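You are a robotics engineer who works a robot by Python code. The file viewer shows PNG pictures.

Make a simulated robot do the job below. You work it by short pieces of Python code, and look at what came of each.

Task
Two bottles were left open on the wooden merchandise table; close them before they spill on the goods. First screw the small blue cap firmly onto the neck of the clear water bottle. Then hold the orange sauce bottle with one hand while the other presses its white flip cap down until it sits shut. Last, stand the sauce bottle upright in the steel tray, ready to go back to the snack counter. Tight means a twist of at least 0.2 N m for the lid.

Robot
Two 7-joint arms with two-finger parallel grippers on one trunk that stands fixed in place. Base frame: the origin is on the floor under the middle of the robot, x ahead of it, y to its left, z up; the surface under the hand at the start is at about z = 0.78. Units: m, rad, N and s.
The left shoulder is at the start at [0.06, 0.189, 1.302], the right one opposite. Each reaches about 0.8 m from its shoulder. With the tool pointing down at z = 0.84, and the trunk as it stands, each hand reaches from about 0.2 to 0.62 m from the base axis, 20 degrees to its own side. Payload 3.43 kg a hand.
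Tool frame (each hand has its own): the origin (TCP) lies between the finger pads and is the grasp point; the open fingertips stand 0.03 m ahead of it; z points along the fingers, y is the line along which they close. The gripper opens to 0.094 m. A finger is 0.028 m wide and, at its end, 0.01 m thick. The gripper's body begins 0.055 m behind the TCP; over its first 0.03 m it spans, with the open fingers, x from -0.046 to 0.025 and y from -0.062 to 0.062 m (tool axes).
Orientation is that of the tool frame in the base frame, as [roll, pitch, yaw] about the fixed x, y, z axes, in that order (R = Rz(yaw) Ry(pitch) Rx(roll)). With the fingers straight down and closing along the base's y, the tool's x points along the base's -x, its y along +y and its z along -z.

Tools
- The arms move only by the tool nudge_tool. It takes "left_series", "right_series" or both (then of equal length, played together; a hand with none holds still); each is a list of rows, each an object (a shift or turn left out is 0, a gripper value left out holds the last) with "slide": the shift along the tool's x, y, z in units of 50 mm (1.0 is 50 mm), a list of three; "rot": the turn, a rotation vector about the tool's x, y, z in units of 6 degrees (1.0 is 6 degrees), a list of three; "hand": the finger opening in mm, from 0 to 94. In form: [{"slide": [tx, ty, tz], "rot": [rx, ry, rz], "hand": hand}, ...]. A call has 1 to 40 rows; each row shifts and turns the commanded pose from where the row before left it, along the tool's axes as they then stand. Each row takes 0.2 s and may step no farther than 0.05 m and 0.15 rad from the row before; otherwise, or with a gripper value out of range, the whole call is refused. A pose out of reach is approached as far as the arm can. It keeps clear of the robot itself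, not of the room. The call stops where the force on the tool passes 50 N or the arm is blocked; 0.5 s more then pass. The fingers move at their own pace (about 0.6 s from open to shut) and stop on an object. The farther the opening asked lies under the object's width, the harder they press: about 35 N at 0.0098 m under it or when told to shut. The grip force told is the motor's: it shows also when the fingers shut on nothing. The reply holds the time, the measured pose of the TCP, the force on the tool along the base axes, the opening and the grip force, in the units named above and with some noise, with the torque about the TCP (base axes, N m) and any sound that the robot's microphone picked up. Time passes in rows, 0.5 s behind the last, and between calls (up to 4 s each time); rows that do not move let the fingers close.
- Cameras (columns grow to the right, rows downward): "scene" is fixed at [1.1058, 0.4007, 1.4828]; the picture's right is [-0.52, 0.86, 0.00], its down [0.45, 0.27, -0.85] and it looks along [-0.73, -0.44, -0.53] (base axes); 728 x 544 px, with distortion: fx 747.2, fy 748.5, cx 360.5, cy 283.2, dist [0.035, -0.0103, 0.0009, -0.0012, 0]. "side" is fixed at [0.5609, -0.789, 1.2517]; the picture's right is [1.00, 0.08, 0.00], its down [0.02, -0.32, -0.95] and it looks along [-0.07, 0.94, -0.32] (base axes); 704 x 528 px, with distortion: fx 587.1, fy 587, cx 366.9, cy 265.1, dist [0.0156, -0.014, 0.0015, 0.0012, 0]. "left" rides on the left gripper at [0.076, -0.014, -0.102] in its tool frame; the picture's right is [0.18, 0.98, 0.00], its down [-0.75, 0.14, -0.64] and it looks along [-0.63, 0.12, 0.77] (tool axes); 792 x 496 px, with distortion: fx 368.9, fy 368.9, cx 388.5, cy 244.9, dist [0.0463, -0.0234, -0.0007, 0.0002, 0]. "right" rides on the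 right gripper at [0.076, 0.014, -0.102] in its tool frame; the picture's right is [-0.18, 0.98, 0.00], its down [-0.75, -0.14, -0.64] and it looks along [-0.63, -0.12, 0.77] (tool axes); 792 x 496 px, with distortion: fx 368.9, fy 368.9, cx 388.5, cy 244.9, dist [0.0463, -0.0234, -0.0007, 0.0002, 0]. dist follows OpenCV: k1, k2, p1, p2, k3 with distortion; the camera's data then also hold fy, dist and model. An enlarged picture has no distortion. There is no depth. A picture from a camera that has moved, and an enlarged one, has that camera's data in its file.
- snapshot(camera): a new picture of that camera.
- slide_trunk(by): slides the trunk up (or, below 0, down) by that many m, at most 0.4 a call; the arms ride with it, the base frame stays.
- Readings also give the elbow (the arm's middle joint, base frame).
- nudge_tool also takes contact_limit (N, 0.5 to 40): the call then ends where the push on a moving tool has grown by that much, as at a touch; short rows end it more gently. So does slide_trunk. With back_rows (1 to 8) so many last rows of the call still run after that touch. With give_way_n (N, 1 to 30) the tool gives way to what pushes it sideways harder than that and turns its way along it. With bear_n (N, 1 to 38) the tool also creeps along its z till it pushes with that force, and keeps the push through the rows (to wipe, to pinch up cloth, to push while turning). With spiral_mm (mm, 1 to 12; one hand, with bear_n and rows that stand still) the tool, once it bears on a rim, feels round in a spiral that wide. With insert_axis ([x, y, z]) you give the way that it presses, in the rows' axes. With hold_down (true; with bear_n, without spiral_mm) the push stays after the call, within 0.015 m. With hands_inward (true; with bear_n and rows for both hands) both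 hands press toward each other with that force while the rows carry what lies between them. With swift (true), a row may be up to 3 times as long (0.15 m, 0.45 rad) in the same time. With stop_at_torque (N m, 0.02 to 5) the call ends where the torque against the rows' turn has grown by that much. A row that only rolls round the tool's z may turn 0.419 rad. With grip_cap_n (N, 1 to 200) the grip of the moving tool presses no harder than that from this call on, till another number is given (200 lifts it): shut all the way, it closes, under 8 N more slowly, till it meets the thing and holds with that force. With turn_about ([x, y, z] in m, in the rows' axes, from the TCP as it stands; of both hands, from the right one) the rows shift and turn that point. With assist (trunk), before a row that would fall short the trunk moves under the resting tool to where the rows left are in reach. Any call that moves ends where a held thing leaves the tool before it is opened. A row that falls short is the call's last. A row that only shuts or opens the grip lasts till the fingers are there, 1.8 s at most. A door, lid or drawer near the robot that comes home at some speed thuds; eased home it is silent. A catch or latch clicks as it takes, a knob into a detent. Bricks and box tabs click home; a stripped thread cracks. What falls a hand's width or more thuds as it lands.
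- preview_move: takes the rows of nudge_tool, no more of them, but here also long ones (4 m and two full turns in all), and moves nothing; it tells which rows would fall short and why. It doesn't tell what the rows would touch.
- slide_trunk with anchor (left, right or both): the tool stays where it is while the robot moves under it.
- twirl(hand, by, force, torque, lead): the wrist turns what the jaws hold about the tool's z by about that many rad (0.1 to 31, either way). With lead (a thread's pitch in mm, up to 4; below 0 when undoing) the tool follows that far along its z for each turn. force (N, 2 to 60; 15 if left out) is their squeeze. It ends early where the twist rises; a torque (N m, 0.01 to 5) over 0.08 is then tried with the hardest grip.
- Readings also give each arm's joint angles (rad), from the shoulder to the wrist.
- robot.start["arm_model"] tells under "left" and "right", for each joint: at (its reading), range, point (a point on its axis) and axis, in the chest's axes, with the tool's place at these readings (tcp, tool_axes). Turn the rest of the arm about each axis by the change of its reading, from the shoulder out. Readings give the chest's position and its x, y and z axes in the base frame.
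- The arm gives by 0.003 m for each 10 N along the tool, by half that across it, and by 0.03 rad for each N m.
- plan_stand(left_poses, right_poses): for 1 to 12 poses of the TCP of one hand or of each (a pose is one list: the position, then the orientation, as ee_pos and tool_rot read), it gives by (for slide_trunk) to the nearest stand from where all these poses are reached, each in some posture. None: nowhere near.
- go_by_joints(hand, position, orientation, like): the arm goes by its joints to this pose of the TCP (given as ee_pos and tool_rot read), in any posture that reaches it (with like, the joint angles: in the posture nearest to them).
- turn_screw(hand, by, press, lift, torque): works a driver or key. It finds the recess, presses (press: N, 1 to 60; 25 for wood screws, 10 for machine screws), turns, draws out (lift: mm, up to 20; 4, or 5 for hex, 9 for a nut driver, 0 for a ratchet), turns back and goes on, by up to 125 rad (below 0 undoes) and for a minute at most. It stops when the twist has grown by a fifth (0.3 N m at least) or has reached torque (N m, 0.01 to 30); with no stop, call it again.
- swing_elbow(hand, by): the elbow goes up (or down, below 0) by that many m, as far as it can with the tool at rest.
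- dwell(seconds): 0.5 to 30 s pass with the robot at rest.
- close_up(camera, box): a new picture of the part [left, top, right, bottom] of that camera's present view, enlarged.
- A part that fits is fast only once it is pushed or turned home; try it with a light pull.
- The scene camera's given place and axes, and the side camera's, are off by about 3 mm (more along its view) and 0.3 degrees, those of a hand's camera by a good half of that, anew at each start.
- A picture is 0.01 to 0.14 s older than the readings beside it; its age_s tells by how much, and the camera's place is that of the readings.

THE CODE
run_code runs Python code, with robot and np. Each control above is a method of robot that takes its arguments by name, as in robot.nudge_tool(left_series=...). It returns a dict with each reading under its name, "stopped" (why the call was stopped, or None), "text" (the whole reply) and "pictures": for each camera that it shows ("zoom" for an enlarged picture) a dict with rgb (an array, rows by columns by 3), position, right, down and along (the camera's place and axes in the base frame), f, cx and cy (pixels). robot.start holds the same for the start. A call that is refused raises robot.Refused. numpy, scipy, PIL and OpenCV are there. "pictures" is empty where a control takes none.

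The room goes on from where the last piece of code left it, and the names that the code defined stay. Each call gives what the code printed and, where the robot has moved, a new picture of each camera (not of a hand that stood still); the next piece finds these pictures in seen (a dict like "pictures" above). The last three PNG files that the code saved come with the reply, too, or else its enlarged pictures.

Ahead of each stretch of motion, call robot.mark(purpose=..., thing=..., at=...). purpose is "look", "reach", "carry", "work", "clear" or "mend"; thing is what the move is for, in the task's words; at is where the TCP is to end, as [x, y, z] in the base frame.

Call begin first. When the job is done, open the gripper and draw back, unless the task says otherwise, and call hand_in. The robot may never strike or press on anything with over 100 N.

Request:
begin()

```text
The code runs in /workdir/runs/start0.
clock: 0.0
left_ee_pos: [0.3514, 0.2203, 1.2282]
left_tool_rot: [-3.141, -0.001, 3.141]
left_contact_force: [-0.4, 0.0, -0.3]
left_ft_torque: [0.0, 0.0, -0.01]
left_gripper_width: 0.0941
left_finger_force: 0.1
left_joint angles: [0.106, 0.035, 0.216, 2.124, 0.0, 0.764, -0.106]
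left_elbow: [0.1364, 0.2013, 1.6064]
right_ee_pos: [0.3462, -0.0487, 1.2206]
right_tool_rot: [3.141, -0.001, -3.14]
right_contact_force: [0.5, 0.1, 0.1]
right_ft_torque: [0.01, 0.03, -0.01]
right_gripper_width: 0.0941
right_finger_force: 0.1
right_joint angles: [-0.452, -0.009, 0.449, 1.892, 0.0, 0.812, 0.452]
right_elbow: [0.1475, -0.1456, 1.5877]
trunk travel left (down, up): [-0.874, 0.116]
chest position: [0.0019, 0.0009, 1.3007]
chest axes: [[1.0, 0.0004, -0.0009], [-0.0004, 1.0, -0.0004], [0.0009, 0.0004, 1.0]]
at 0 s; pictures: scene, right, left, side
```

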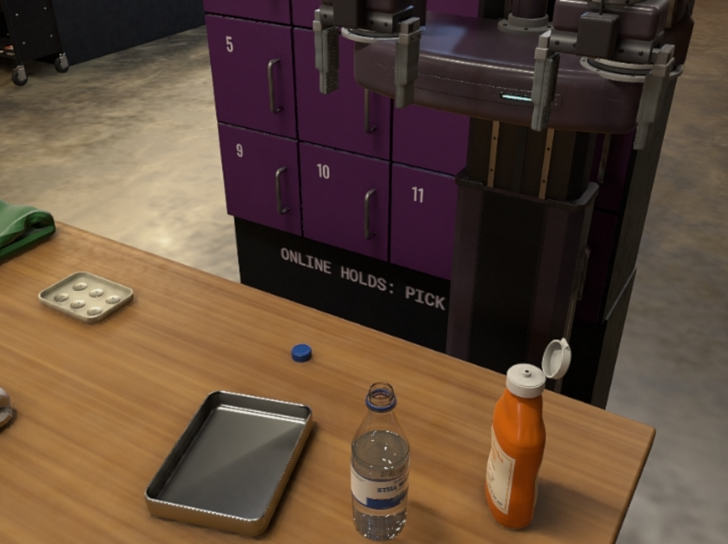

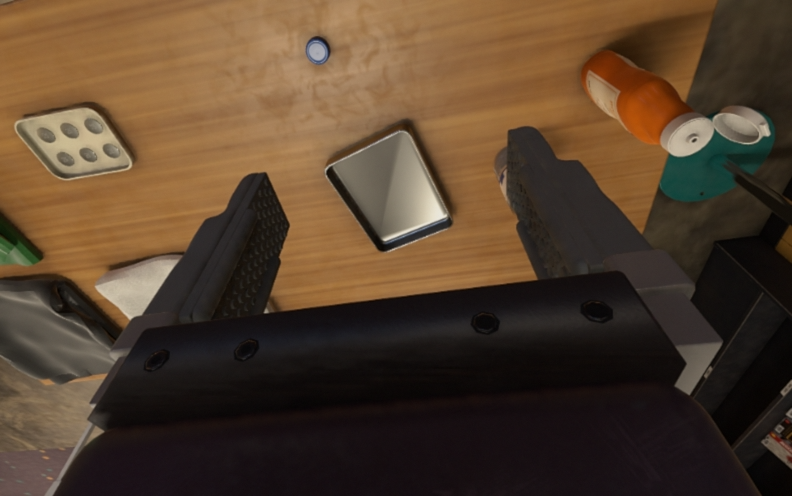

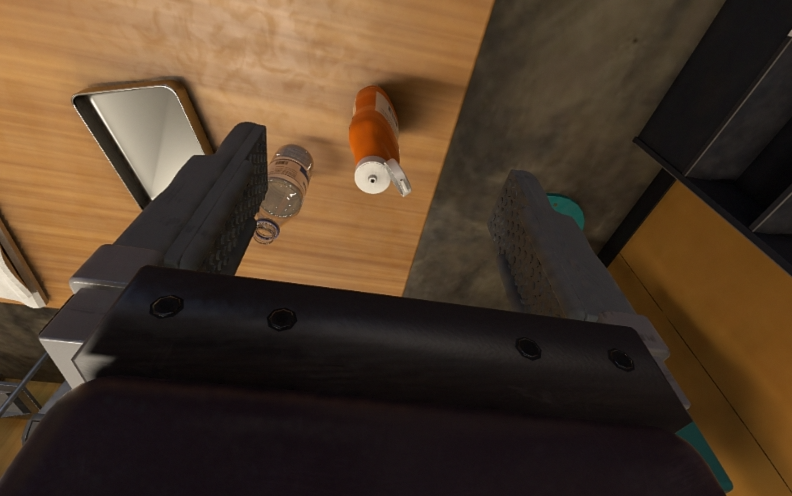

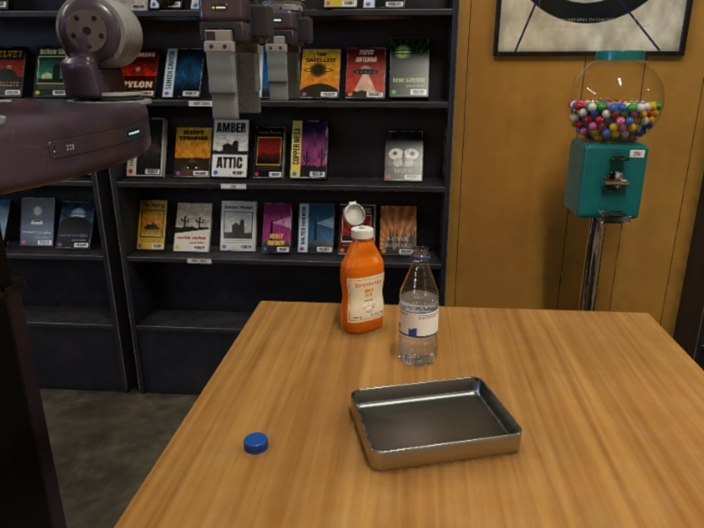

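```python
print(robot.start.keys())
print(robot.start['arm_model'])
for k,p in robot.start['pictures'].items():
    print(k,{a:(b if a!='rgb' else b.shape) for a,b in p.items()})
from PIL import Image
def sv(p,name):
    Image.fromarray(p['rgb']).save(name)
Z={}
def cu(cam,box,name):
    r=robot.close_up(camera=cam,box=box)
    p=r['pictures']['zoom']; Z[name]=p; sv(p,name+'.png')
    print(name,{a:(b if a!='rgb' else b.shape) for a,b in p.items()})
    return p
cu('scene',[460,325,620,445],'sc_sauce_top')
cu('side',[320,190,440,280],'sd_sauce_top')
cu('left',[330,110,450,210],'l_sauce_top')
```

```text
dict_keys(['stopped', 'text', 'clock', 'left_ee_pos', 'left_tool_rot', 'left_contact_force', 'left_ft_torque', 'left_gripper_width', 'left_finger_force', 'left_joint angles', 'left_elbow', 'right_ee_pos', 'right_tool_rot', 'right_contact_force', 'right_ft_torque', 'right_gripper_width', 'right_finger_force', 'right_joint angles', 'right_elbow', 'trunk travel left (down, up)', 'chest position', 'chest axes', 'pictures', 'arm_model'])
{'left': {'at': [0.10716, 0.03526, 0.21729, 2.12441, 0.0, 0.7648, -0.10664], 'range': [[-2.25147, 2.25147], [-0.31416, 2.70526], [-0.45379, 1.65806], [0.03491, 2.56563], [-2.86234, 2.86234], [-2.00713, 0.95993], [-3.00197, 3.00197]], 'point': [[0.0589, 0.1883, -0.0995], [0.0589, 0.1883, 0.0005], [0.0643, 0.1888, 0.1592], [0.137, 0.1966, 0.3043], [0.2215, 0.2057, 0.266], [0.3482, 0.2194, 0.1333], [0.3482, 0.2194, 0.0633]], 'axis': [[-0.0009, -0.0004, 1.0], [-0.1069, 0.9943, 0.0003], [-0.1069, 0.9943, 0.0003], [-0.1069, 0.9943, 0.0003], [-0.689, -0.0743, 0.721], [-0.1068, 0.9943, 0.0003], [-0.0007, -0.0004, 1.0]], 'slides': [False, False, False, False, False, False, False], 'tcp': [0.3483, 0.2195, -0.0717], 'tool_axes': [[-1.0, -0.0003, -0.0007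], [-0.0003, 1.0, 0.0004], [0.0007, 0.0004, -1.0]]}, 'right': {'at': [-0.45256, -0.00873, 0.44785, 1.89124, -0.00017, 0.81105, 0.45221], 'range': [[-2.25147, 2.25147], [-0.31416, 2.70526], [-0.45379, 1.65806], [0.03491, 2.56563], [-2.86234, 2.86234], [-2.00713, 0.95993], [-3.00197, 3.00197]], 'point': [[0.0589, -0.1893, -0.0996], [0.0589, -0.1894, 0.0004], [0.0575, -0.19, 0.1591], [0.1463, -0.1468, 0.2882], [0.2242, -0.1089, 0.2538], [0.3443, -0.0506, 0.1273], [0.3444, -0.0505, 0.0573]], 'axis': [[0.0009, 0.0004, -1.0], [-0.4373, 0.8993, 0.0], [-0.4373, 0.8993, 0.0], [-0.4373, 0.8993, 0.0], [0.6527, 0.3174, -0.6879], [-0.4374, 0.8993, -0.0001], [0.001, 0.0004, -1.0]], 'slides': [False, False, False, False, False, False, False], 'tcp': [0.3445, -0.0505, -0.0777], 'tool_axes': [[-1.0, -0.0005, -0.001], [-0.0005, 1.0, 0.0004], [0.001, 0.0004, -1.0]]}}
scene {'position': array([1.1058, 0.4007, 1.4828]), 'right': array([-0.5166,  0.8562,  0.    ]), 'down': array([ 0.4533,  0.2735, -0.8484]), 'along': array([-0.7264, -0.4383, -0.5294]), 'f': 747.2, 'cx': 360.5, 'cy': 283.2, 'fy': 748.5, 'dist': array([ 0.035 , -0.0103,  0.0009, -0.0012,  0.    ]), 'model': 'radial', 'age_s': 0.032, 'rgb': (544, 728, 3)}
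right {'position': array([ 0.2707, -0.0348,  1.3245]), 'right': array([ 1.831e-01,  9.831e-01, -2.000e-04]), 'down': array([ 0.7538, -0.1403,  0.6419]), 'along': array([ 0.6311, -0.1177, -0.7667]), 'f': 368.9, 'cx': 388.5, 'cy': 244.9, 'fy': 368.9, 'dist': array([ 0.0463, -0.0234, -0.0007,  0.0002,  0.    ]), 'model': 'radial', 'age_s': 0.024, 'rgb': (496, 792, 3)}
left {'position': array([0.273 , 0.2064, 1.3289]), 'right': array([-1.842e-01,  9.829e-01, -2.000e-04]), 'down': array([0.7549, 0.1415, 0.6403]), 'along': array([ 0.6294,  0.1178, -0.7681]), 'f': 368.9, 'cx': 388.5, 'cy': 244.9, 'fy': 368.9, 'dist': array([ 0.0463, -0.0234, -0.0007,  0.0002,  0.    ]), 'model': 'radial', 'age_s': 0.046, 'rgb': (496, 792, 3)}
side {'position': array([ 0.5609, -0.789 ,  1.2517]), 'right': array([0.9971, 0.0757, 0.    ]), 'down': array([ 0.0245, -0.3226, -0.9462]), 'along': array([-0.0716,  0.9435, -0.3236]), 'f': 587.1, 'cx': 366.9, 'cy': 265.1, 'fy': 587.0, 'dist': array([ 0.0156, -0.014 ,  0.0015,  0.0012,  0.    ]), 'model': 'radial', 'age_s': 0.038, 'rgb': (528, 704, 3)}
sc_sauce_top {'position': array([1.1058, 0.4007, 1.4828]), 'right': array([-0.5166,  0.8562,  0.    ]), 'down': array([ 0.4533,  0.2735, -0.8484]), 'along': array([-0.7264, -0.4383, -0.5294]), 'f': 3390.5, 'cx': -448.4, 'cy': -188.5, 'age_s': 0.032, 'rgb': (543, 728, 3)}
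sd_sauce_top {'position': array([ 0.5609, -0.789 ,  1.2517]), 'right': array([0.9971, 0.0757, 0.    ]), 'down': array([ 0.0245, -0.3226, -0.9462]), 'along': array([-0.0716,  0.9435, -0.3236]), 'f': 3421.7, 'cx': 275.8, 'cy': 437.7, 'age_s': 0.038, 'rgb': (525, 704, 3)}
l_sauce_top {'position': array([0.273 , 0.2064, 1.3289]), 'right': array([-1.842e-01,  9.829e-01, -2.000e-04]), 'down': array([0.7549, 0.1415, 0.6403]), 'along': array([ 0.6294,  0.1178, -0.7681]), 'f': 1851.9, 'cx': 388.4, 'cy': 672.8, 'age_s': 0.046, 'rgb': (498, 792, 3)}
at 0 s; pictures: sc_sauce_top.png, sd_sauce_top.png, l_sauce_top.png
```

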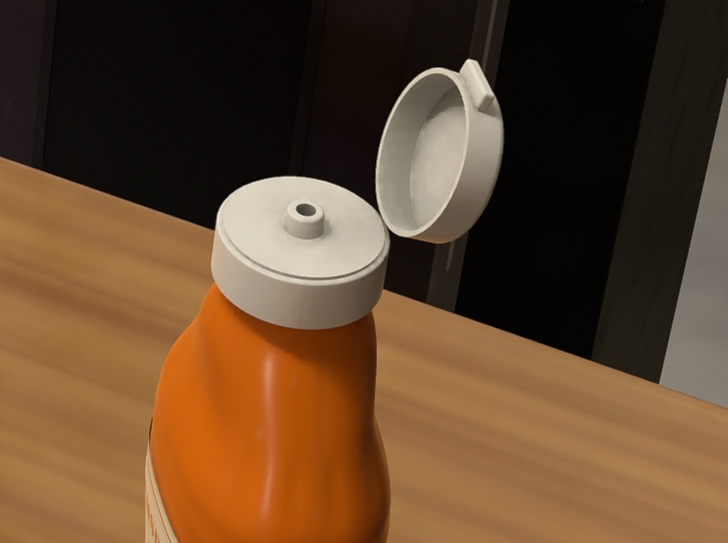

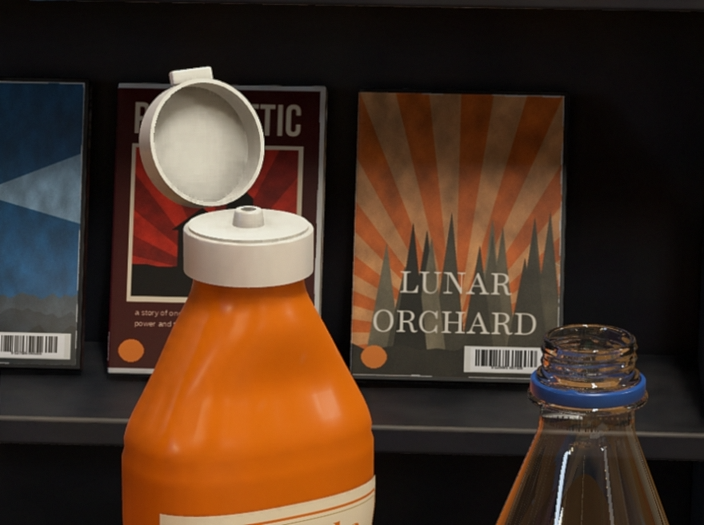

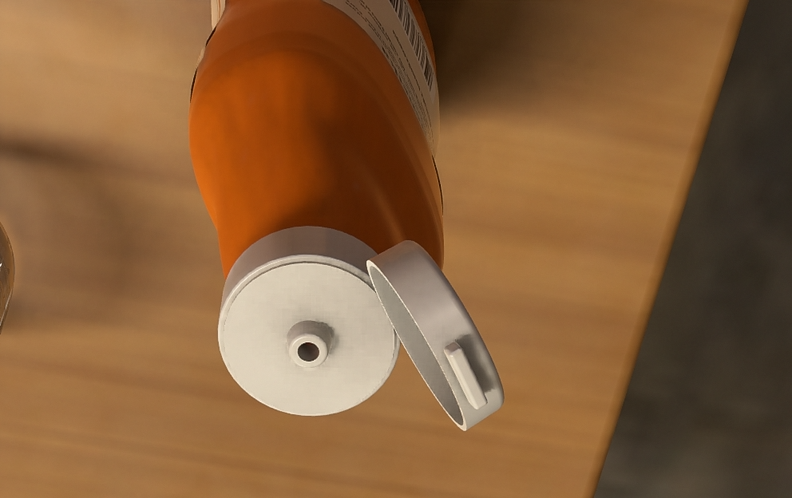

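```python
cu('scene',[340,365,430,432],'sc_neck')
cu('side',[385,232,465,292],'sd_neck')
cu('left',[225,190,315,260],'l_neck')
```

```text
sc_neck {'position': array([1.1058, 0.4007, 1.4828]), 'right': array([-0.5166,  0.8562,  0.    ]), 'down': array([ 0.4533,  0.2735, -0.8484]), 'along': array([-0.7264, -0.4383, -0.5294]), 'f': 6049.0, 'cx': 165.5, 'cy': -659.1, 'age_s': 0.032, 'rgb': (543, 728, 3)}
sd_neck {'position': array([ 0.5609, -0.789 ,  1.2517]), 'right': array([0.9971, 0.0757, 0.    ]), 'down': array([ 0.0245, -0.3226, -0.9462]), 'along': array([-0.0716,  0.9435, -0.3236]), 'f': 5132.5, 'cx': -155.8, 'cy': 289.3, 'age_s': 0.038, 'rgb': (525, 704, 3)}
l_neck {'position': array([0.273 , 0.2064, 1.3289]), 'right': array([-1.842e-01,  9.829e-01, -2.000e-04]), 'down': array([0.7549, 0.1415, 0.6403]), 'along': array([ 0.6294,  0.1178, -0.7681]), 'f': 2631.2, 'cx': 1235.9, 'cy': 390.4, 'age_s': 0.046, 'rgb': (498, 792, 3)}
at 0 s; pictures: sc_neck.png, sd_neck.png, l_neck.png
```

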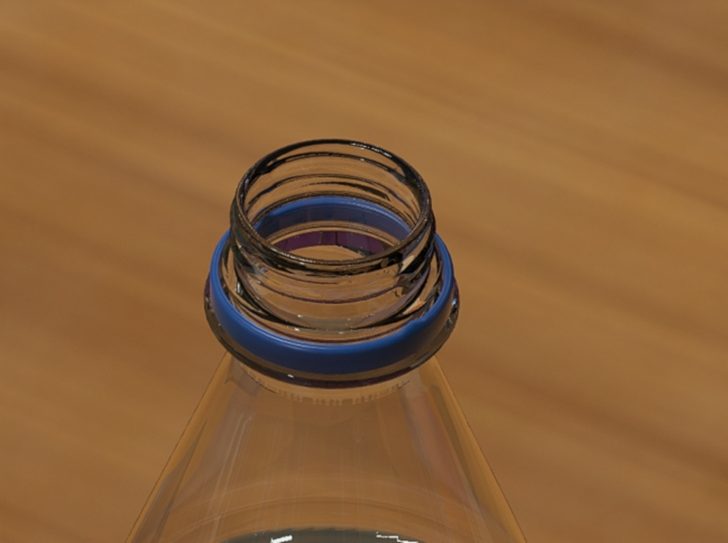

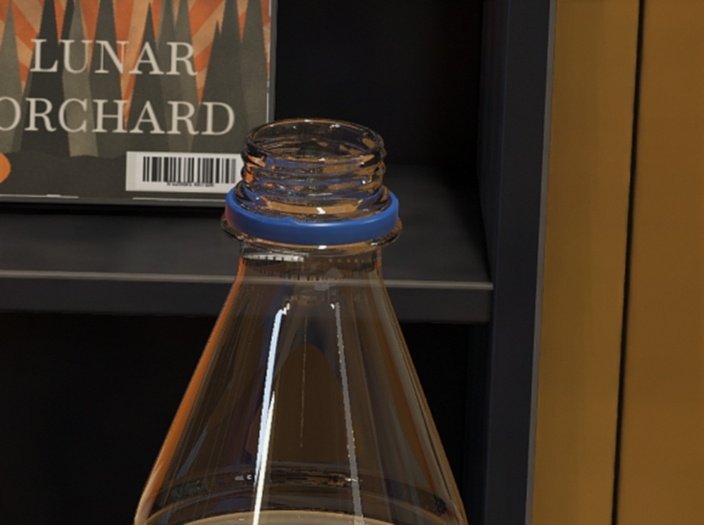

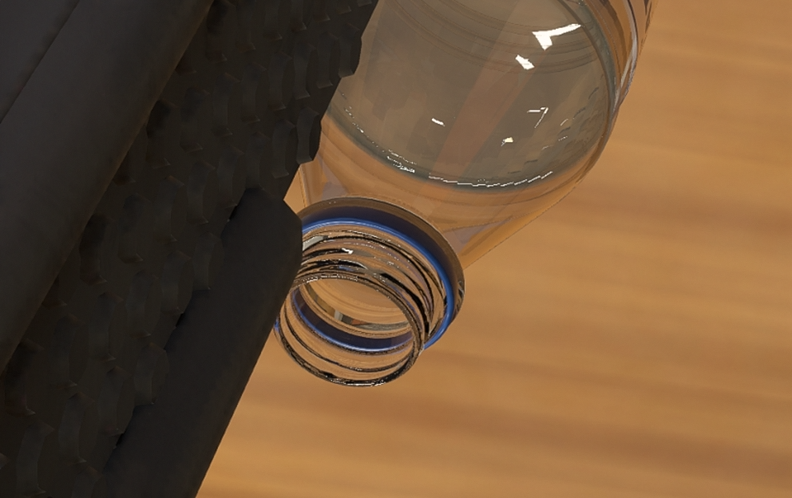

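```python
cu('scene',[262,323,342,383],'sc_cap')
cu('side',[216,413,296,473],'sd_cap')
cu('right',[277,25,357,75],'r_cap')
```

```text
sc_cap {'position': array([1.1058, 0.4007, 1.4828]), 'right': array([-0.5166,  0.8562,  0.    ]), 'down': array([ 0.4533,  0.2735, -0.8484]), 'along': array([-0.7264, -0.4383, -0.5294]), 'f': 6781.0, 'cx': 894.3, 'cy': -360.2, 'age_s': 0.032, 'rgb': (543, 728, 3)}
sd_cap {'position': array([ 0.5609, -0.789 ,  1.2517]), 'right': array([0.9971, 0.0757, 0.    ]), 'down': array([ 0.0245, -0.3226, -0.9462]), 'along': array([-0.0716,  0.9435, -0.3236]), 'f': 5161.2, 'cx': 1325.7, 'cy': -1297.5, 'age_s': 0.038, 'rgb': (525, 704, 3)}
r_cap {'position': array([ 0.2707, -0.0348,  1.3245]), 'right': array([ 1.831e-01,  9.831e-01, -2.000e-04]), 'down': array([ 0.7538, -0.1403,  0.6419]), 'along': array([ 0.6311, -0.1177, -0.7667]), 'f': 3695.9, 'cx': 1103.3, 'cy': 2175.2, 'age_s': 0.024, 'rgb': (498, 792, 3)}
at 0 s; pictures: sc_cap.png, sd_cap.png, r_cap.png
```

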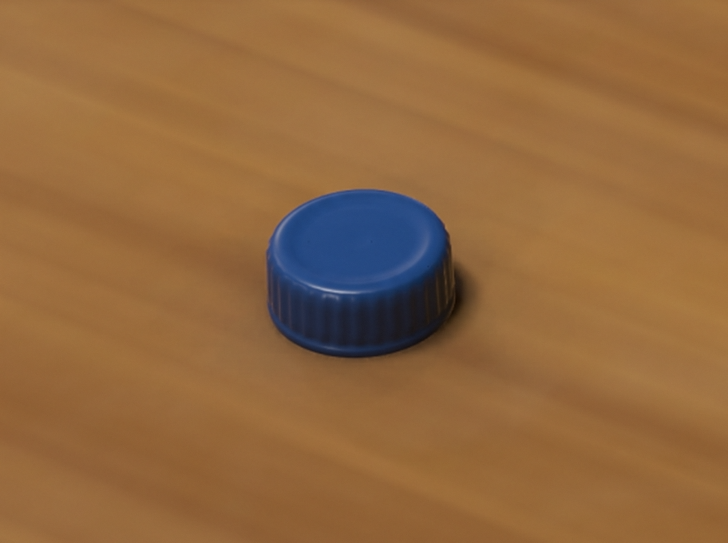

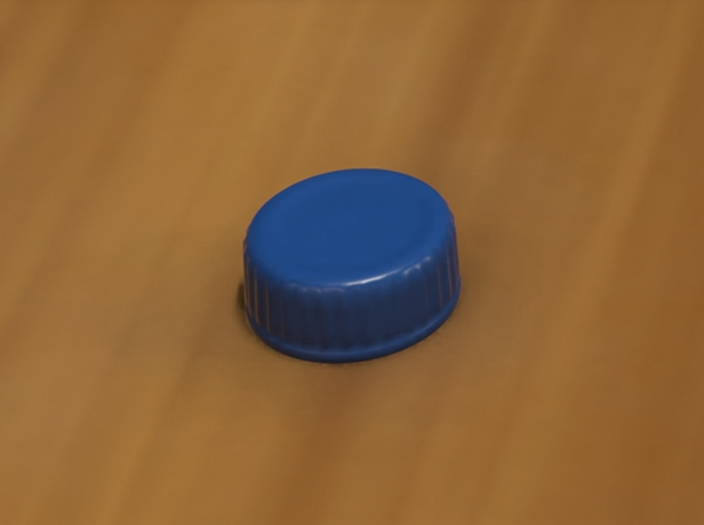

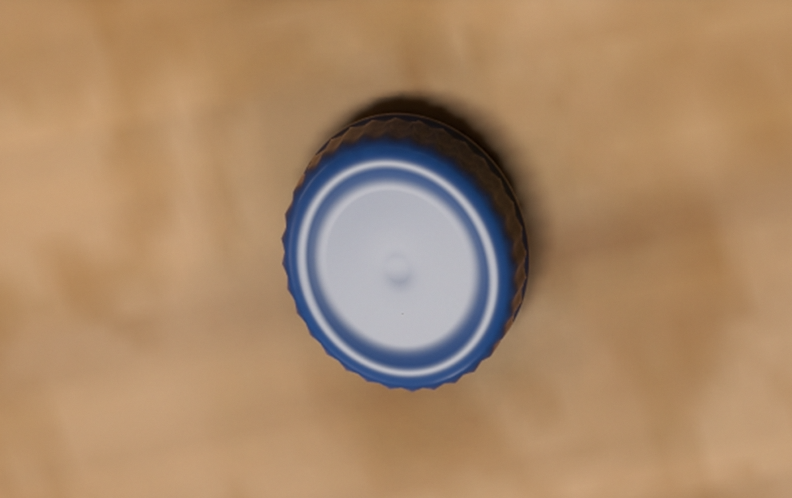

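```python
cu('scene',[320,330,600,543],'sc_b')
cu('side',[280,190,520,380],'sd_b')
cu('right',[560,30,790,180],'r_b')
```

```text
sc_b {'position': array([1.1058, 0.4007, 1.4828]), 'right': array([-0.5166,  0.8562,  0.    ]), 'down': array([ 0.4533,  0.2735, -0.8484]), 'along': array([-0.7264, -0.4383, -0.5294]), 'f': 1917.2, 'cx': 109.3, 'cy': -119.4, 'age_s': 0.032, 'rgb': (543, 728, 3)}
sd_b {'position': array([ 0.5609, -0.789 ,  1.2517]), 'right': array([0.9971, 0.0757, 0.    ]), 'down': array([ 0.0245, -0.3226, -0.9462]), 'along': array([-0.0716,  0.9435, -0.3236]), 'f': 1623.0, 'cx': 260.9, 'cy': 207.6, 'age_s': 0.038, 'rgb': (525, 704, 3)}
r_b {'position': array([ 0.2707, -0.0348,  1.3245]), 'right': array([ 1.831e-01,  9.831e-01, -2.000e-04]), 'down': array([ 0.7538, -0.1403,  0.6419]), 'along': array([ 0.6311, -0.1177, -0.7667]), 'f': 1245.1, 'cx': -552.8, 'cy': 711.2, 'age_s': 0.024, 'rgb': (498, 792, 3)}
at 0 s; pictures: sc_b.png, sd_b.png, r_b.png
```

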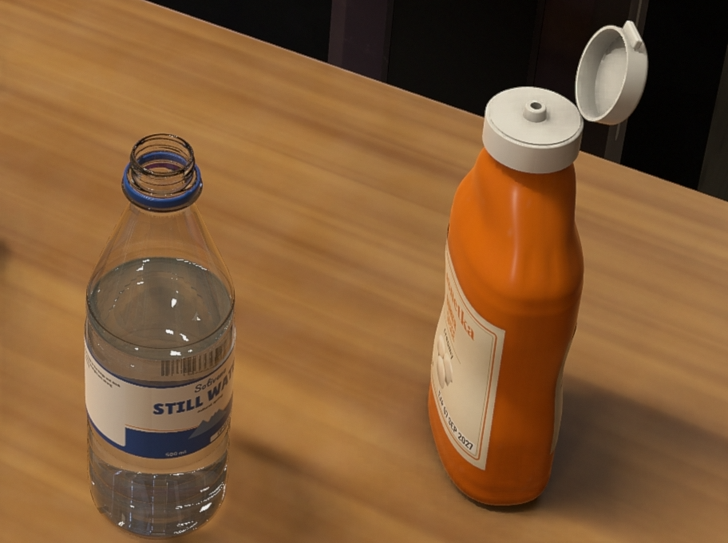

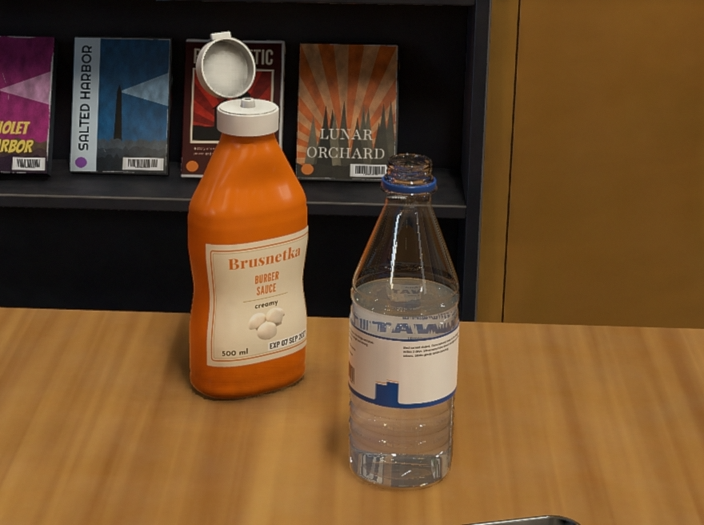

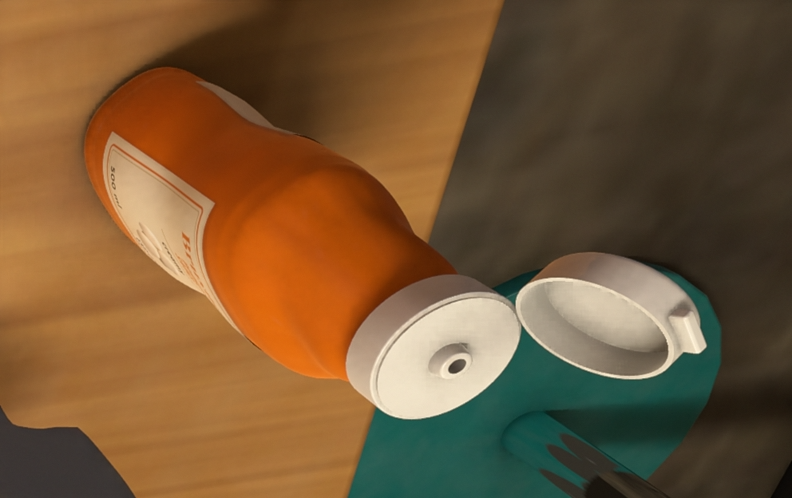

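```python
import cv2
from scipy.spatial.transform import Rotation as Rot, Slerp
np.set_printoptions(precision=4,suppress=True,linewidth=160)
S0=robot.start['pictures']
def ray(p,u,v):
    f=p['f']; fy=p.get('fy',f)
    if p.get('dist') is not None:
        K=np.array([[f,0,p['cx']],[0,fy,p['cy']],[0,0,1.]])
        x,y=cv2.undistortPoints(np.array([[[u,v]]],float),K,np.array(p['dist'],float))[0,0]
    else: x,y=(u-p['cx'])/f,(v-p['cy'])/fy
    d=np.array(p['right'])*x+np.array(p['down'])*y+np.array(p['along'])
    return np.array(p['position'],float),d/np.linalg.norm(d)
def proj(p,X):
    X=np.atleast_2d(np.array(X,float))-p['position']
    c=np.stack([X@p['right'],X@p['down'],X@p['along']],1)
    f=p['f']; fy=p.get('fy',f)
    K=np.array([[f,0,p['cx']],[0,fy,p['cy']],[0,0,1.]])
    d=p.get('dist'); d=np.zeros(5) if d is None else np.array(d,float)
    return cv2.projectPoints(c,np.zeros(3),np.zeros(3),K,d)[0][:,0]
def tri(*obs):
    A=np.zeros((3,3));b=np.zeros(3);rs=[]
    for p,u,v in obs:
        if isinstance(p,str): p=Z[p]
        o,d=ray(p,u,v);M=np.eye(3)-np.outer(d,d);A+=M;b+=M@o;rs.append((o,M))
    X=np.linalg.solve(A,b)
    return X,[round(float(np.linalg.norm(M@(X-o)))*1000,1) for o,M in rs]
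def onz(p,u,v,z):
    if isinstance(p,str): p=Z[p]
    o,d=ray(p,u,v);return o+d*(z-o[2])/d[2]
print('nozzle',tri(('sc_sauce_top',306,209),('sd_sauce_top',249,208),('l_sauce_top',308.5,351.5),('r_b',457,366)))
print('tab',tri(('sc_sauce_top',481,79),('sd_sauce_top',190,69),('l_sauce_top',467,378),('r_b',697,333)))
print('captop',tri(('sc_cap',360,237),('sd_cap',350,225),('r_cap',397,268)))
print('neck',tri(('sc_neck',333,203),('sd_neck',314,141),('l_neck',348,329)))
for z in (0.78,):
  for n,pts in (('scene',[(213,390),(314,405),(264,523),(143,499)]),('side',[(349,391),(479,376),(523,431),(371,452)]),('right',[(326,164),(408,124),(454,224),(380,253)])):
    print(n,[onz(S0[n],u,v,0.805) for u,v in pts])
```

```text
nozzle (array([0.476 , 0.2271, 0.9791]), [1.4, 1.4, 1.4, 2.8])
tab (array([0.4553, 0.2568, 1.0156]), [1.7, 1.4, 1.8, 3.1])
captop (array([ 0.3689, -0.1494,  0.7916]), [1.3, 2.3, 2.8])
neck (array([0.5782, 0.1078, 0.9749]), [0.5, 0.4, 0.5])
scene [array([ 0.5216, -0.1914,  0.805 ]), array([ 0.4753, -0.0534,  0.805 ]), array([0.6688, 0.01  , 0.805 ]), array([ 0.7131, -0.1324,  0.805 ])]
side [array([ 0.4788, -0.0487,  0.805 ]), array([0.6703, 0.0095, 0.805 ]), array([ 0.7118, -0.1281,  0.805 ]), array([ 0.5201, -0.1865,  0.805 ])]
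right [array([ 0.5202, -0.1797,  0.805 ]), array([ 0.481 , -0.0456,  0.805 ]), array([0.6724, 0.0069, 0.805 ]), array([ 0.7148, -0.1338,  0.805 ])]
at 0 s; pictures: none, as the robot has not moved
```

```python
cu('side',[150,0,350,150],'sd_hands')
cu('scene',[290,0,700,200],'sc_hands')
cu('side',[335,350,535,500],'sd_tray')
```

```text
sd_hands {'position': array([ 0.5609, -0.789 ,  1.2517]), 'right': array([0.9971, 0.0757, 0.    ]), 'down': array([ 0.0245, -0.3226, -0.9462]), 'along': array([-0.0716,  0.9435, -0.3236]), 'f': 2055.3, 'cx': 761.1, 'cy': 927.8, 'age_s': 0.038, 'rgb': (525, 704, 3)}
sc_hands {'position': array([1.1058, 0.4007, 1.4828]), 'right': array([-0.5166,  0.8562,  0.    ]), 'down': array([ 0.4533,  0.2735, -0.8484]), 'along': array([-0.7264, -0.4383, -0.5294]), 'f': 1332.6, 'cx': 125.5, 'cy': 504.3, 'age_s': 0.032, 'rgb': (543, 728, 3)}
sd_tray {'position': array([ 0.5609, -0.789 ,  1.2517]), 'right': array([0.9971, 0.0757, 0.    ]), 'down': array([ 0.0245, -0.3226, -0.9462]), 'along': array([-0.0716,  0.9435, -0.3236]), 'f': 2062.2, 'cx': 113.7, 'cy': -297.4, 'age_s': 0.038, 'rgb': (525, 704, 3)}
at 0 s; pictures: sd_hands.png, sc_hands.png, sd_tray.png
```

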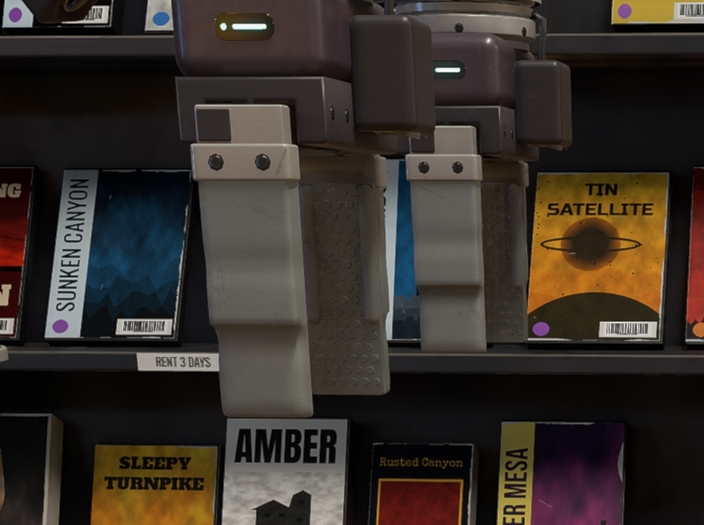

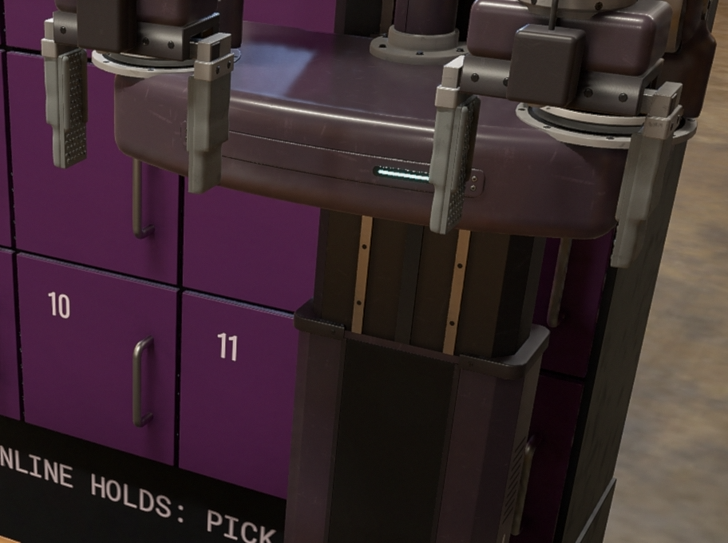

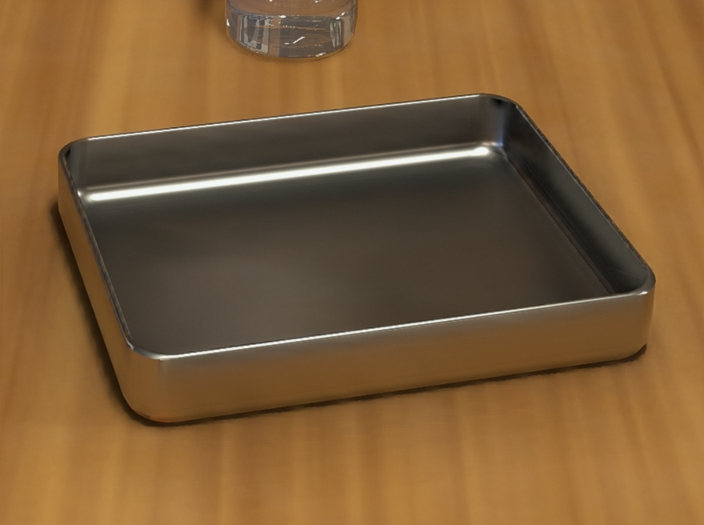

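```python
cu('left',[310,70,440,205],'l_b')
def omask(p):
    h=cv2.cvtColor(p['rgb'],cv2.COLOR_RGB2HSV).astype(int)
    return ((h[...,1]>215)&(h[...,0]<15)&(h[...,2]>50)).astype(np.uint8)
ims=[]
for n in ('sc_b','sd_b','r_b','l_b'):
    im=Z[n]['rgb'].copy(); m=omask(Z[n]); im[m>0]=(0,255,0)
    ims.append(cv2.resize(im,(600,420)))
Image.fromarray(np.vstack([np.hstack(ims[:2]),np.hstack(ims[2:])])).save('m.png')
SB=np.array([0.476,0.2265]); WB=np.array([0.5782,0.1078])
def sup(c,a,b,ang,z,n=2.6):
    t=np.linspace(0,2*np.pi,100)
    x=a*np.sign(np.cos(t))*abs(np.cos(t))**(2/n);y=b*np.sign(np.sin(t))*abs(np.sin(t))**(2/n)
    return np.stack([c[0]+x*np.cos(ang)-y*np.sin(ang),c[1]+x*np.sin(ang)+y*np.cos(ang),z+0*t],1)
def draw(im,p,X,col=(0,255,255)):
    cv2.polylines(im,[(proj(p,X)*16).astype(np.int32)],False,col,1,cv2.LINE_AA,4)
out=[]
for n in ('sc_b','sd_b'):
    p=Z[n];im=p['rgb'].copy()
    for z in (0.78,0.81,0.84,0.87,0.90):
        draw(im,p,sup(SB,0.040,0.026,np.radians(35),z)); draw(im,p,sup(WB,0.031,0.031,0,z,2))
    out.append(im[:525])
Image.fromarray(np.hstack(out)).save('o.png')
```

```text
l_b {'position': array([0.273 , 0.2064, 1.3289]), 'right': array([-0.1842,  0.9829, -0.0002]), 'down': array([0.7549, 0.1415, 0.6403]), 'along': array([ 0.6294,  0.1178, -0.7681]), 'f': 1378.6, 'cx': 446.1, 'cy': 646.8, 'age_s': 0.046, 'rgb': (498, 792, 3)}
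at 0 s; pictures: l_b.png, m.png, o.png
```

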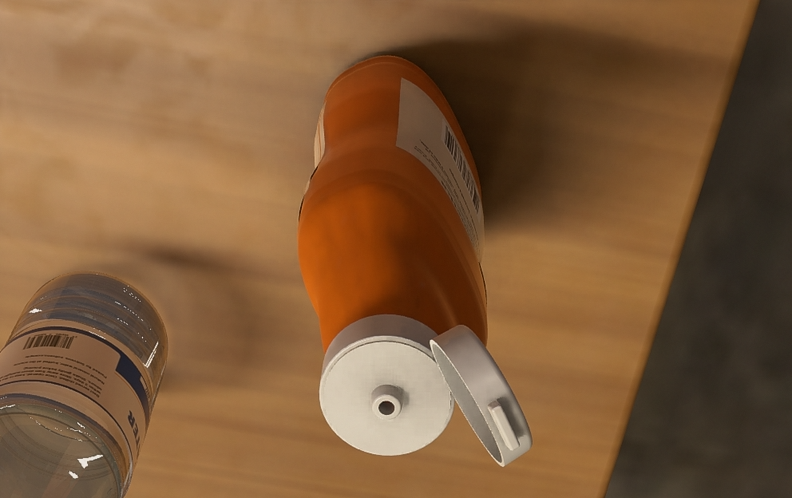

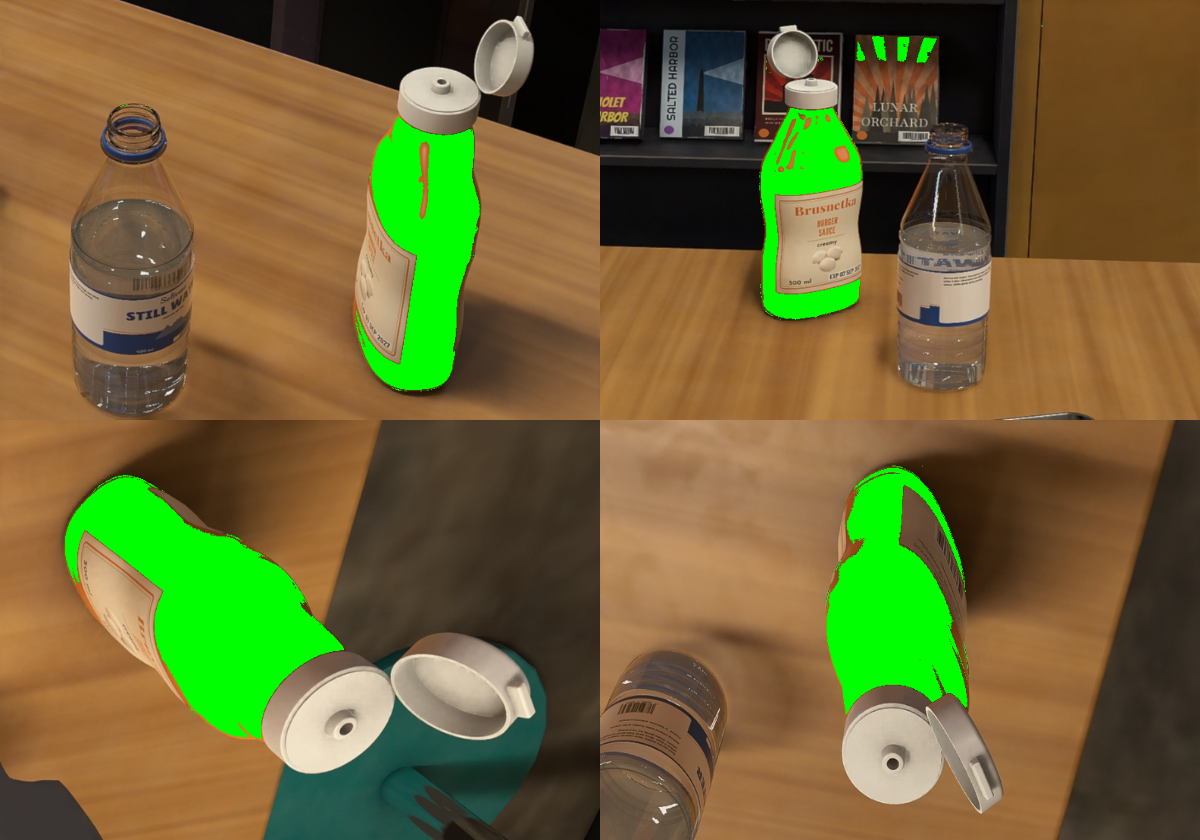

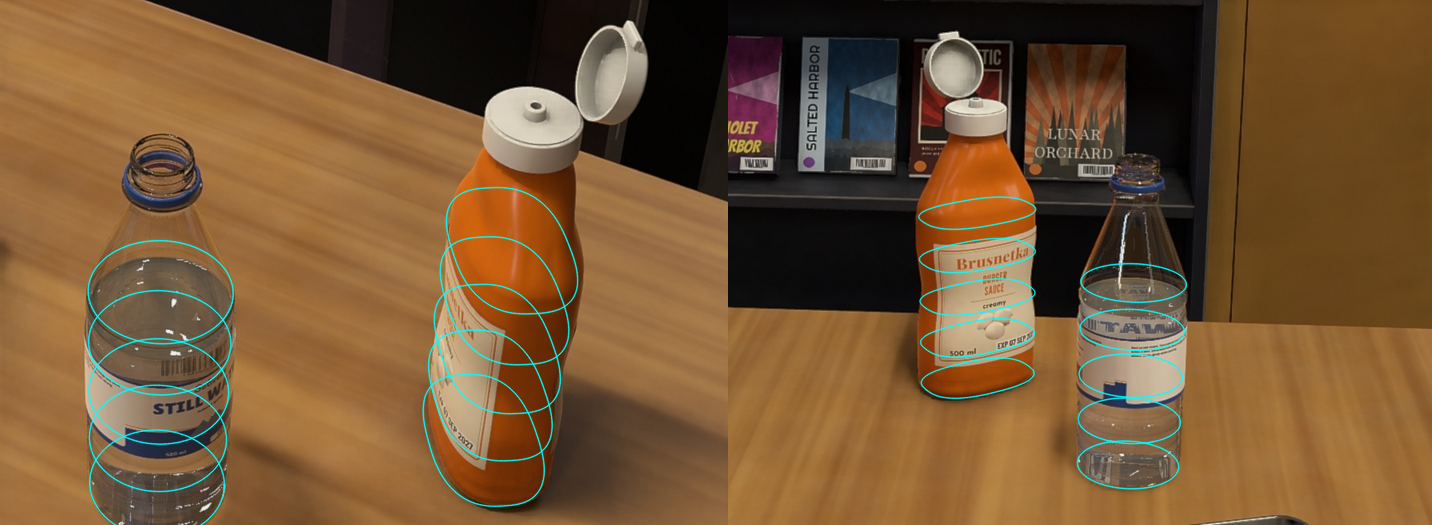

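```python
AM=robot.start['arm_model']
last=dict(robot.start)
def upd(r):
    global last
    last.update({k:v for k,v in r.items() if k!='pictures'}); return r
def pose(h): return np.array(last[h+'_ee_pos'],float),Rot.from_euler('xyz',last[h+'_tool_rot'])
def Rdown(yaz):
    a=np.radians(yaz); y=np.array([np.cos(a),np.sin(a),0]); z=np.array([0,0,-1.])
    return Rot.from_matrix(np.stack([np.cross(y,z),y,z],1))
def Rside(az,pitch):
    a=np.radians(az);p=np.radians(pitch)
    z=np.array([np.cos(a)*np.cos(p),np.sin(a)*np.cos(p),-np.sin(p)]);y=np.array([-np.sin(a),np.cos(a),0])
    return Rot.from_matrix(np.stack([np.cross(y,z),y,z],1))
def dirv(az): a=np.radians(az); return np.array([np.cos(a),np.sin(a),0])
def P6(p,R): return list(map(float,p))+list(map(float,R.as_euler('xyz')))
def fk(h,q):
    m=AM[h];T=np.eye(4);pts=[]
    for i in range(7):
        a=np.array(m['axis'][i]);c=np.array(m['point'][i])
        pts.append(T[:3,:3]@c+T[:3,3])
        R=Rot.from_rotvec(a/np.linalg.norm(a)*(q[i]-m['at'][i])).as_matrix()
        S=np.eye(4);S[:3,:3]=R;S[:3,3]=c-R@c;T=T@S
    pts.append(T[:3,:3]@np.array(m['tcp'])+T[:3,3])
    C=np.array(last['chest axes']).T;o=np.array(last['chest position'])
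    return (np.array(pts)@C.T+o),Rot.from_matrix(C@T[:3,:3]@np.array(m['tool_axes']).T)
from scipy.optimize import least_squares
def ik(h,p,R,q0):
    rg=np.array(AM[h]['range']);q0=np.clip(np.array(q0,float),rg[:,0]+1e-3,rg[:,1]-1e-3)
    def f(q):
        P,Q=fk(h,q);return np.r_[(P[-1]-p)*10,(Q*R.inv()).as_rotvec()*2,(q-q0)*0.02]
    s=least_squares(f,q0,bounds=(rg[:,0],rg[:,1]));return s.x,np.linalg.norm(s.fun[:6])
from scipy.interpolate import PchipInterpolator
from scipy.spatial.transform import RotationSpline
def path(p0,R0,wps,n,ease=True):
    """wps: list of (t in 0..1, pos, R); n poses on a smooth curve"""
    ts=[0]+[w[0] for w in wps];P=np.array([p0]+[w[1] for w in wps],float);Rs=Rot.concatenate([R0]+[w[2] for w in wps])
    u=np.arange(1,n+1)/n
    if ease: u=0.4*u+0.6*(1-np.cos(np.pi*u))/2
    u=np.clip(u,0,1)
    return list(zip(PchipInterpolator(ts,P)(u),Slerp(ts,Rs)(u)))
def rows(p0,R0,ps,hand=None):
    out=[];p,R=p0,R0
    for i,(q,Q) in enumerate(ps):
        r={'slide':[float(x) for x in R.inv().apply(q-p)/0.05],'rot':[float(x) for x in (R.inv()*Q).as_rotvec()/np.radians(6)]}
        if hand is not None:
            hv=hand[i] if hasattr(hand,'__len__') else hand
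            if hv is not None: r['hand']=float(hv)
        out.append(r);p,R=q,Q
    return out
def mx(rs): return round(max(np.linalg.norm(r['slide']) for r in rs)*0.05,4),round(max(np.linalg.norm(r['rot']) for r in rs)*np.radians(6),3)
def show(r=None):
    if r is not None: upd(r); print(r['text'])
def armpts(h,q):
    P,Q=fk(h,q);L=[]
    for a,b in zip(P[1:-1],P[2:]): L+=list(np.linspace(a,b,6))
    L.append(P[-1]+Q.apply([0.076,0,-0.102]));L.append(P[-1]+Q.apply([0,0,0.03]))
    return np.array(L)
def sim(pl,pr,ql=None,qr=None,verbose=True):
    ql=last['left_joint angles'] if ql is None else ql;qr=last['right_joint angles'] if qr is None else qr
    D=[];E=[]
    for i in range(max(len(pl or []),len(pr or []))):
        e1=e2=0
        if pl: ql,e1=ik('left',*pl[i],ql)
        if pr: qr,e2=ik('right',*pr[i],qr)
        A,B=armpts('left',ql),armpts('right',qr)
        D.append(np.linalg.norm(A[:,None]-B[None],axis=2).min());E.append(max(e1,e2))
    if verbose: print('dist',np.round(D,2),'\nerr',round(max(E),4),'\nql',np.round(ql,2),'qr',np.round(qr,2))
    return ql,qr
CAP=np.array([0.3675,-0.1505,0.7916])
print(tri(('sc_cap',360,237),('sd_cap',350,225)))
RL=Rdown(149)
print(robot.plan_stand(left_poses=[P6([CAP[0],CAP[1],0.812],RL),P6([*WB,0.995],RL),P6([*WB,1.04],RL),P6([*SB,1.01],Rdown(125))],
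  right_poses=[P6([*WB,0.865],Rside(30,22)),P6([*SB,0.868],Rside(35,22)),P6([0.596,-0.09,0.87],Rside(17,22))])['text'])
pl0,Rl0=pose('left');pr0,Rr0=pose('right')
N=22
pl=path(pl0,Rl0,[(0.55,[0.362,0.0,1.03],Rdown(125)),(1,[CAP[0],CAP[1],0.865],RL)],N)
pr=path(pr0,Rr0,[(0.6,[0.42,-0.26,1.17],Rside(-12,62)),(1,[0.46,-0.33,1.11],Rside(-15,45))],N)
ql,qr=sim(pl,pr)
rl=rows(pl0,Rl0,pl,hand=np.linspace(94,56,N));rr=rows(pr0,Rr0,pr);print(mx(rl),mx(rr))
print(robot.preview_move(left_series=rl,right_series=rr)['text'])
print(fk('left',ql)[0],fk('right',qr)[0])
```

```text
(array([ 0.367 , -0.1508,  0.7909]), [0.6, 0.6])
by: None
dist [0.27 0.26 0.26 0.26 0.25 0.25 0.24 0.24 0.23 0.22 0.22 0.21 0.2  0.2  0.19 0.19 0.19 0.18 0.17 0.17 0.16 0.16] 
err 0.0004 
ql [-0.84  1.33  0.26  1.11 -0.    0.44  1.87] qr [ 0.38  0.07  1.01  1.76 -0.18 -0.49  0.07]
(np.float64(0.0318), np.float64(0.068)) (np.float64(0.0217), np.float64(0.054))
every row is in reach
[[ 0.0606  0.1892  1.2011]
 [ 0.0607  0.1891  1.3011]
 [ 0.1641  0.0746  1.3388]
 [ 0.27   -0.0425  1.3006]
 [ 0.3156 -0.093   1.2368]
 [ 0.3676 -0.1505  1.07  ]
 [ 0.3675 -0.1505  1.    ]
 [ 0.3675 -0.1505  0.865 ]] [[ 0.0608 -0.1884  1.2011]
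 [ 0.0608 -0.1885  1.3011]
 [ 0.0708 -0.1925  1.4595]
 [ 0.216  -0.2507  1.5035]
 [ 0.2702 -0.2724  1.4308]
 [ 0.32   -0.2925  1.2549]
 [ 0.3678 -0.3052  1.2055]
 [ 0.46   -0.33    1.11  ]]
at 0 s; pictures: scene, side
```

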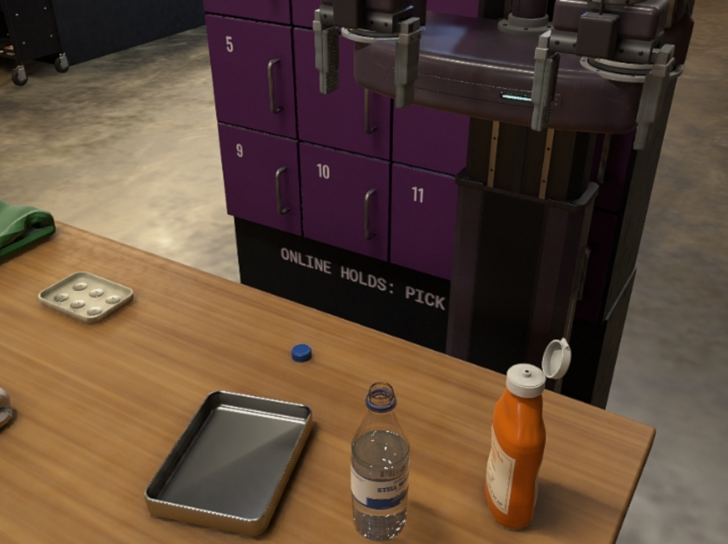

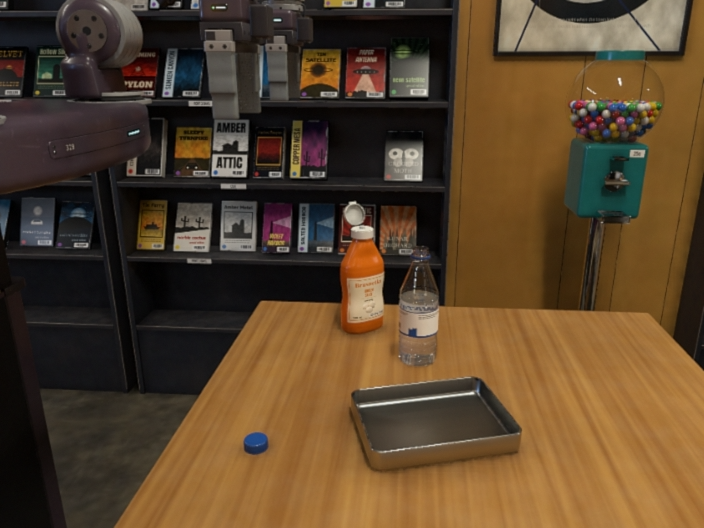

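```python
for n,p in (('cap',P6([CAP[0],CAP[1],0.812],RL)),('neck',P6([*WB,0.995],RL)),('neckup',P6([*WB,1.04],RL)),('flip',P6([*SB,1.01],Rdown(125)))):
    print('L',n,robot.plan_stand(left_poses=[p])['text'])
for pit in (15,22,30):
  for n,p in (('wb',P6([*WB,0.865],Rside(30,pit))),('sb',P6([*SB,0.868],Rside(35,pit))),('tray',P6([0.596,-0.09,0.87],Rside(17,pit)))):
    print('R',pit,n,robot.plan_stand(right_poses=[p])['text'])
print('R neck',robot.plan_stand(right_poses=[P6([*WB,0.995],Rdown(120))])['text'])
for p,R in (([*WB,0.865],Rside(30,22)),([*SB,0.868],Rside(35,22)),([0.596,-0.09,0.87],Rside(17,22))):
    q,e=ik('right',np.array(p),R,qr);print(q,e);print(fk('right',q)[0][2:6])
```

```text
L cap by: None
L neck by: -0.1
L neckup by: 0.0
L flip by: 0.0
R 15 wb by: -0.2
R 15 sb by: -0.2
R 15 tray by: -0.1
R 22 wb by: -0.2
R 22 sb by: -0.1
R 22 tray by: -0.1
R 30 wb by: -0.2
R 30 sb by: -0.1
R 30 tray by: -0.1
R neck by: None
[-0.5179  1.6259  0.4683  0.6887 -0.0067 -0.8281  0.0026] 0.0008433372972737106
[[ 0.1985 -0.1099  1.2924]
 [ 0.3029 -0.0503  1.183 ]
 [ 0.3574 -0.0192  1.1141]
 [ 0.4136  0.0127  0.9419]]
[-0.8668  1.5953  0.4871  0.7273  0.313  -0.8677 -0.1084] 0.0009395825821966041
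[[ 0.1635 -0.0674  1.2972]
 [ 0.2421  0.0253  1.1893]
 [ 0.2815  0.0718  1.1187]
 [ 0.3203  0.1174  0.9449]]
[-0.1203  1.4456  0.6905  0.8238 -0.1931 -1.008   0.0374] 0.0006149113257644217
[[ 0.2172 -0.1695  1.3209]
 [ 0.3319 -0.1555  1.2066]
 [ 0.3812 -0.1495  1.1277]
 [ 0.4142 -0.1456  0.9469]]
at 0 s; pictures: scene, side
```

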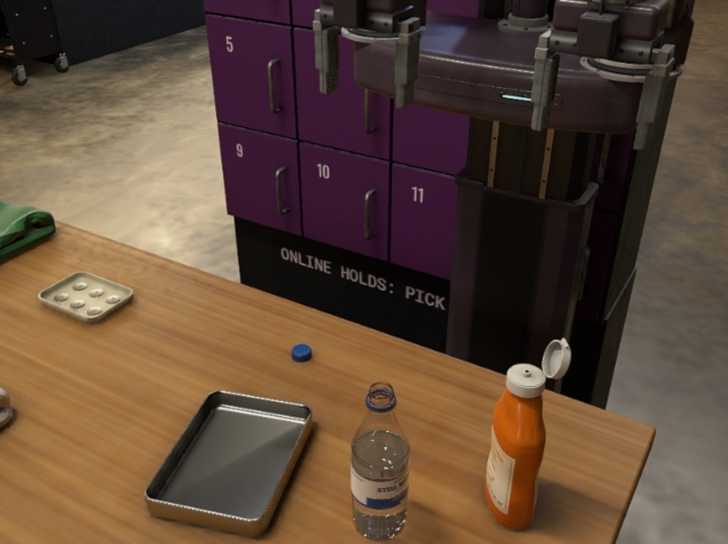

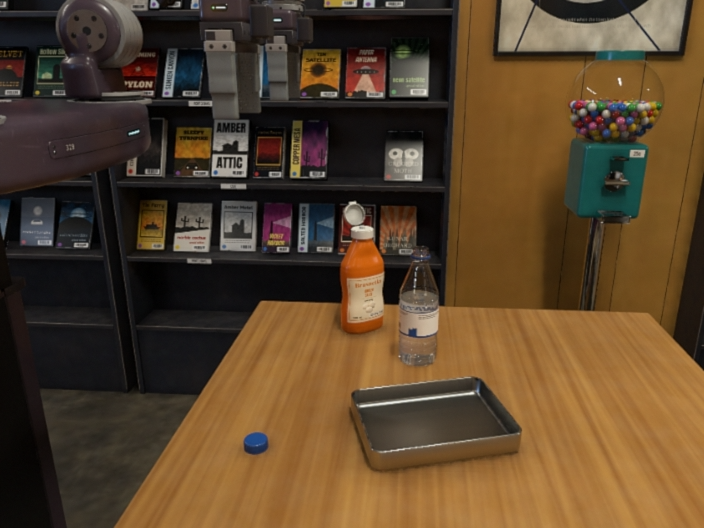

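```python
A=lambda *x: np.array(x,float)
L=[(A(0.362,0.0,1.03),Rdown(125)),(A(CAP[0],CAP[1],0.865),RL),(A(CAP[0],CAP[1],0.812),RL),(A(0.40,-0.10,0.95),RL),(A(0.50,0.02,1.04),RL),(A(*WB,1.03),RL),(A(*WB,1.03),RL),(A(*WB,0.995),RL)]
Rr=[(A(0.42,-0.26,1.17),Rside(-12,62)),(A(0.46,-0.35,1.11),Rside(-15,45)),(A(0.46,-0.35,1.11),Rside(-15,45)),(A(0.48,-0.3,1.08),Rside(-10,40)),(A(0.50,-0.15,1.0),Rside(5,30)),(A(*WB,0.89)-0.085*dirv(30),Rside(30,22)),(A(*WB,0.865),Rside(30,22)),(A(*WB,0.865),Rside(30,22))]
r=robot.preview_move(left_series=rows(pl0,Rl0,L),right_series=rows(pr0,Rr0,Rr));print(r)
```

```text
{'stopped': None, 'text': 'every row is in reach', 'every row is in reach': '', 'pictures': {}}
at 0 s; pictures: scene, side
```

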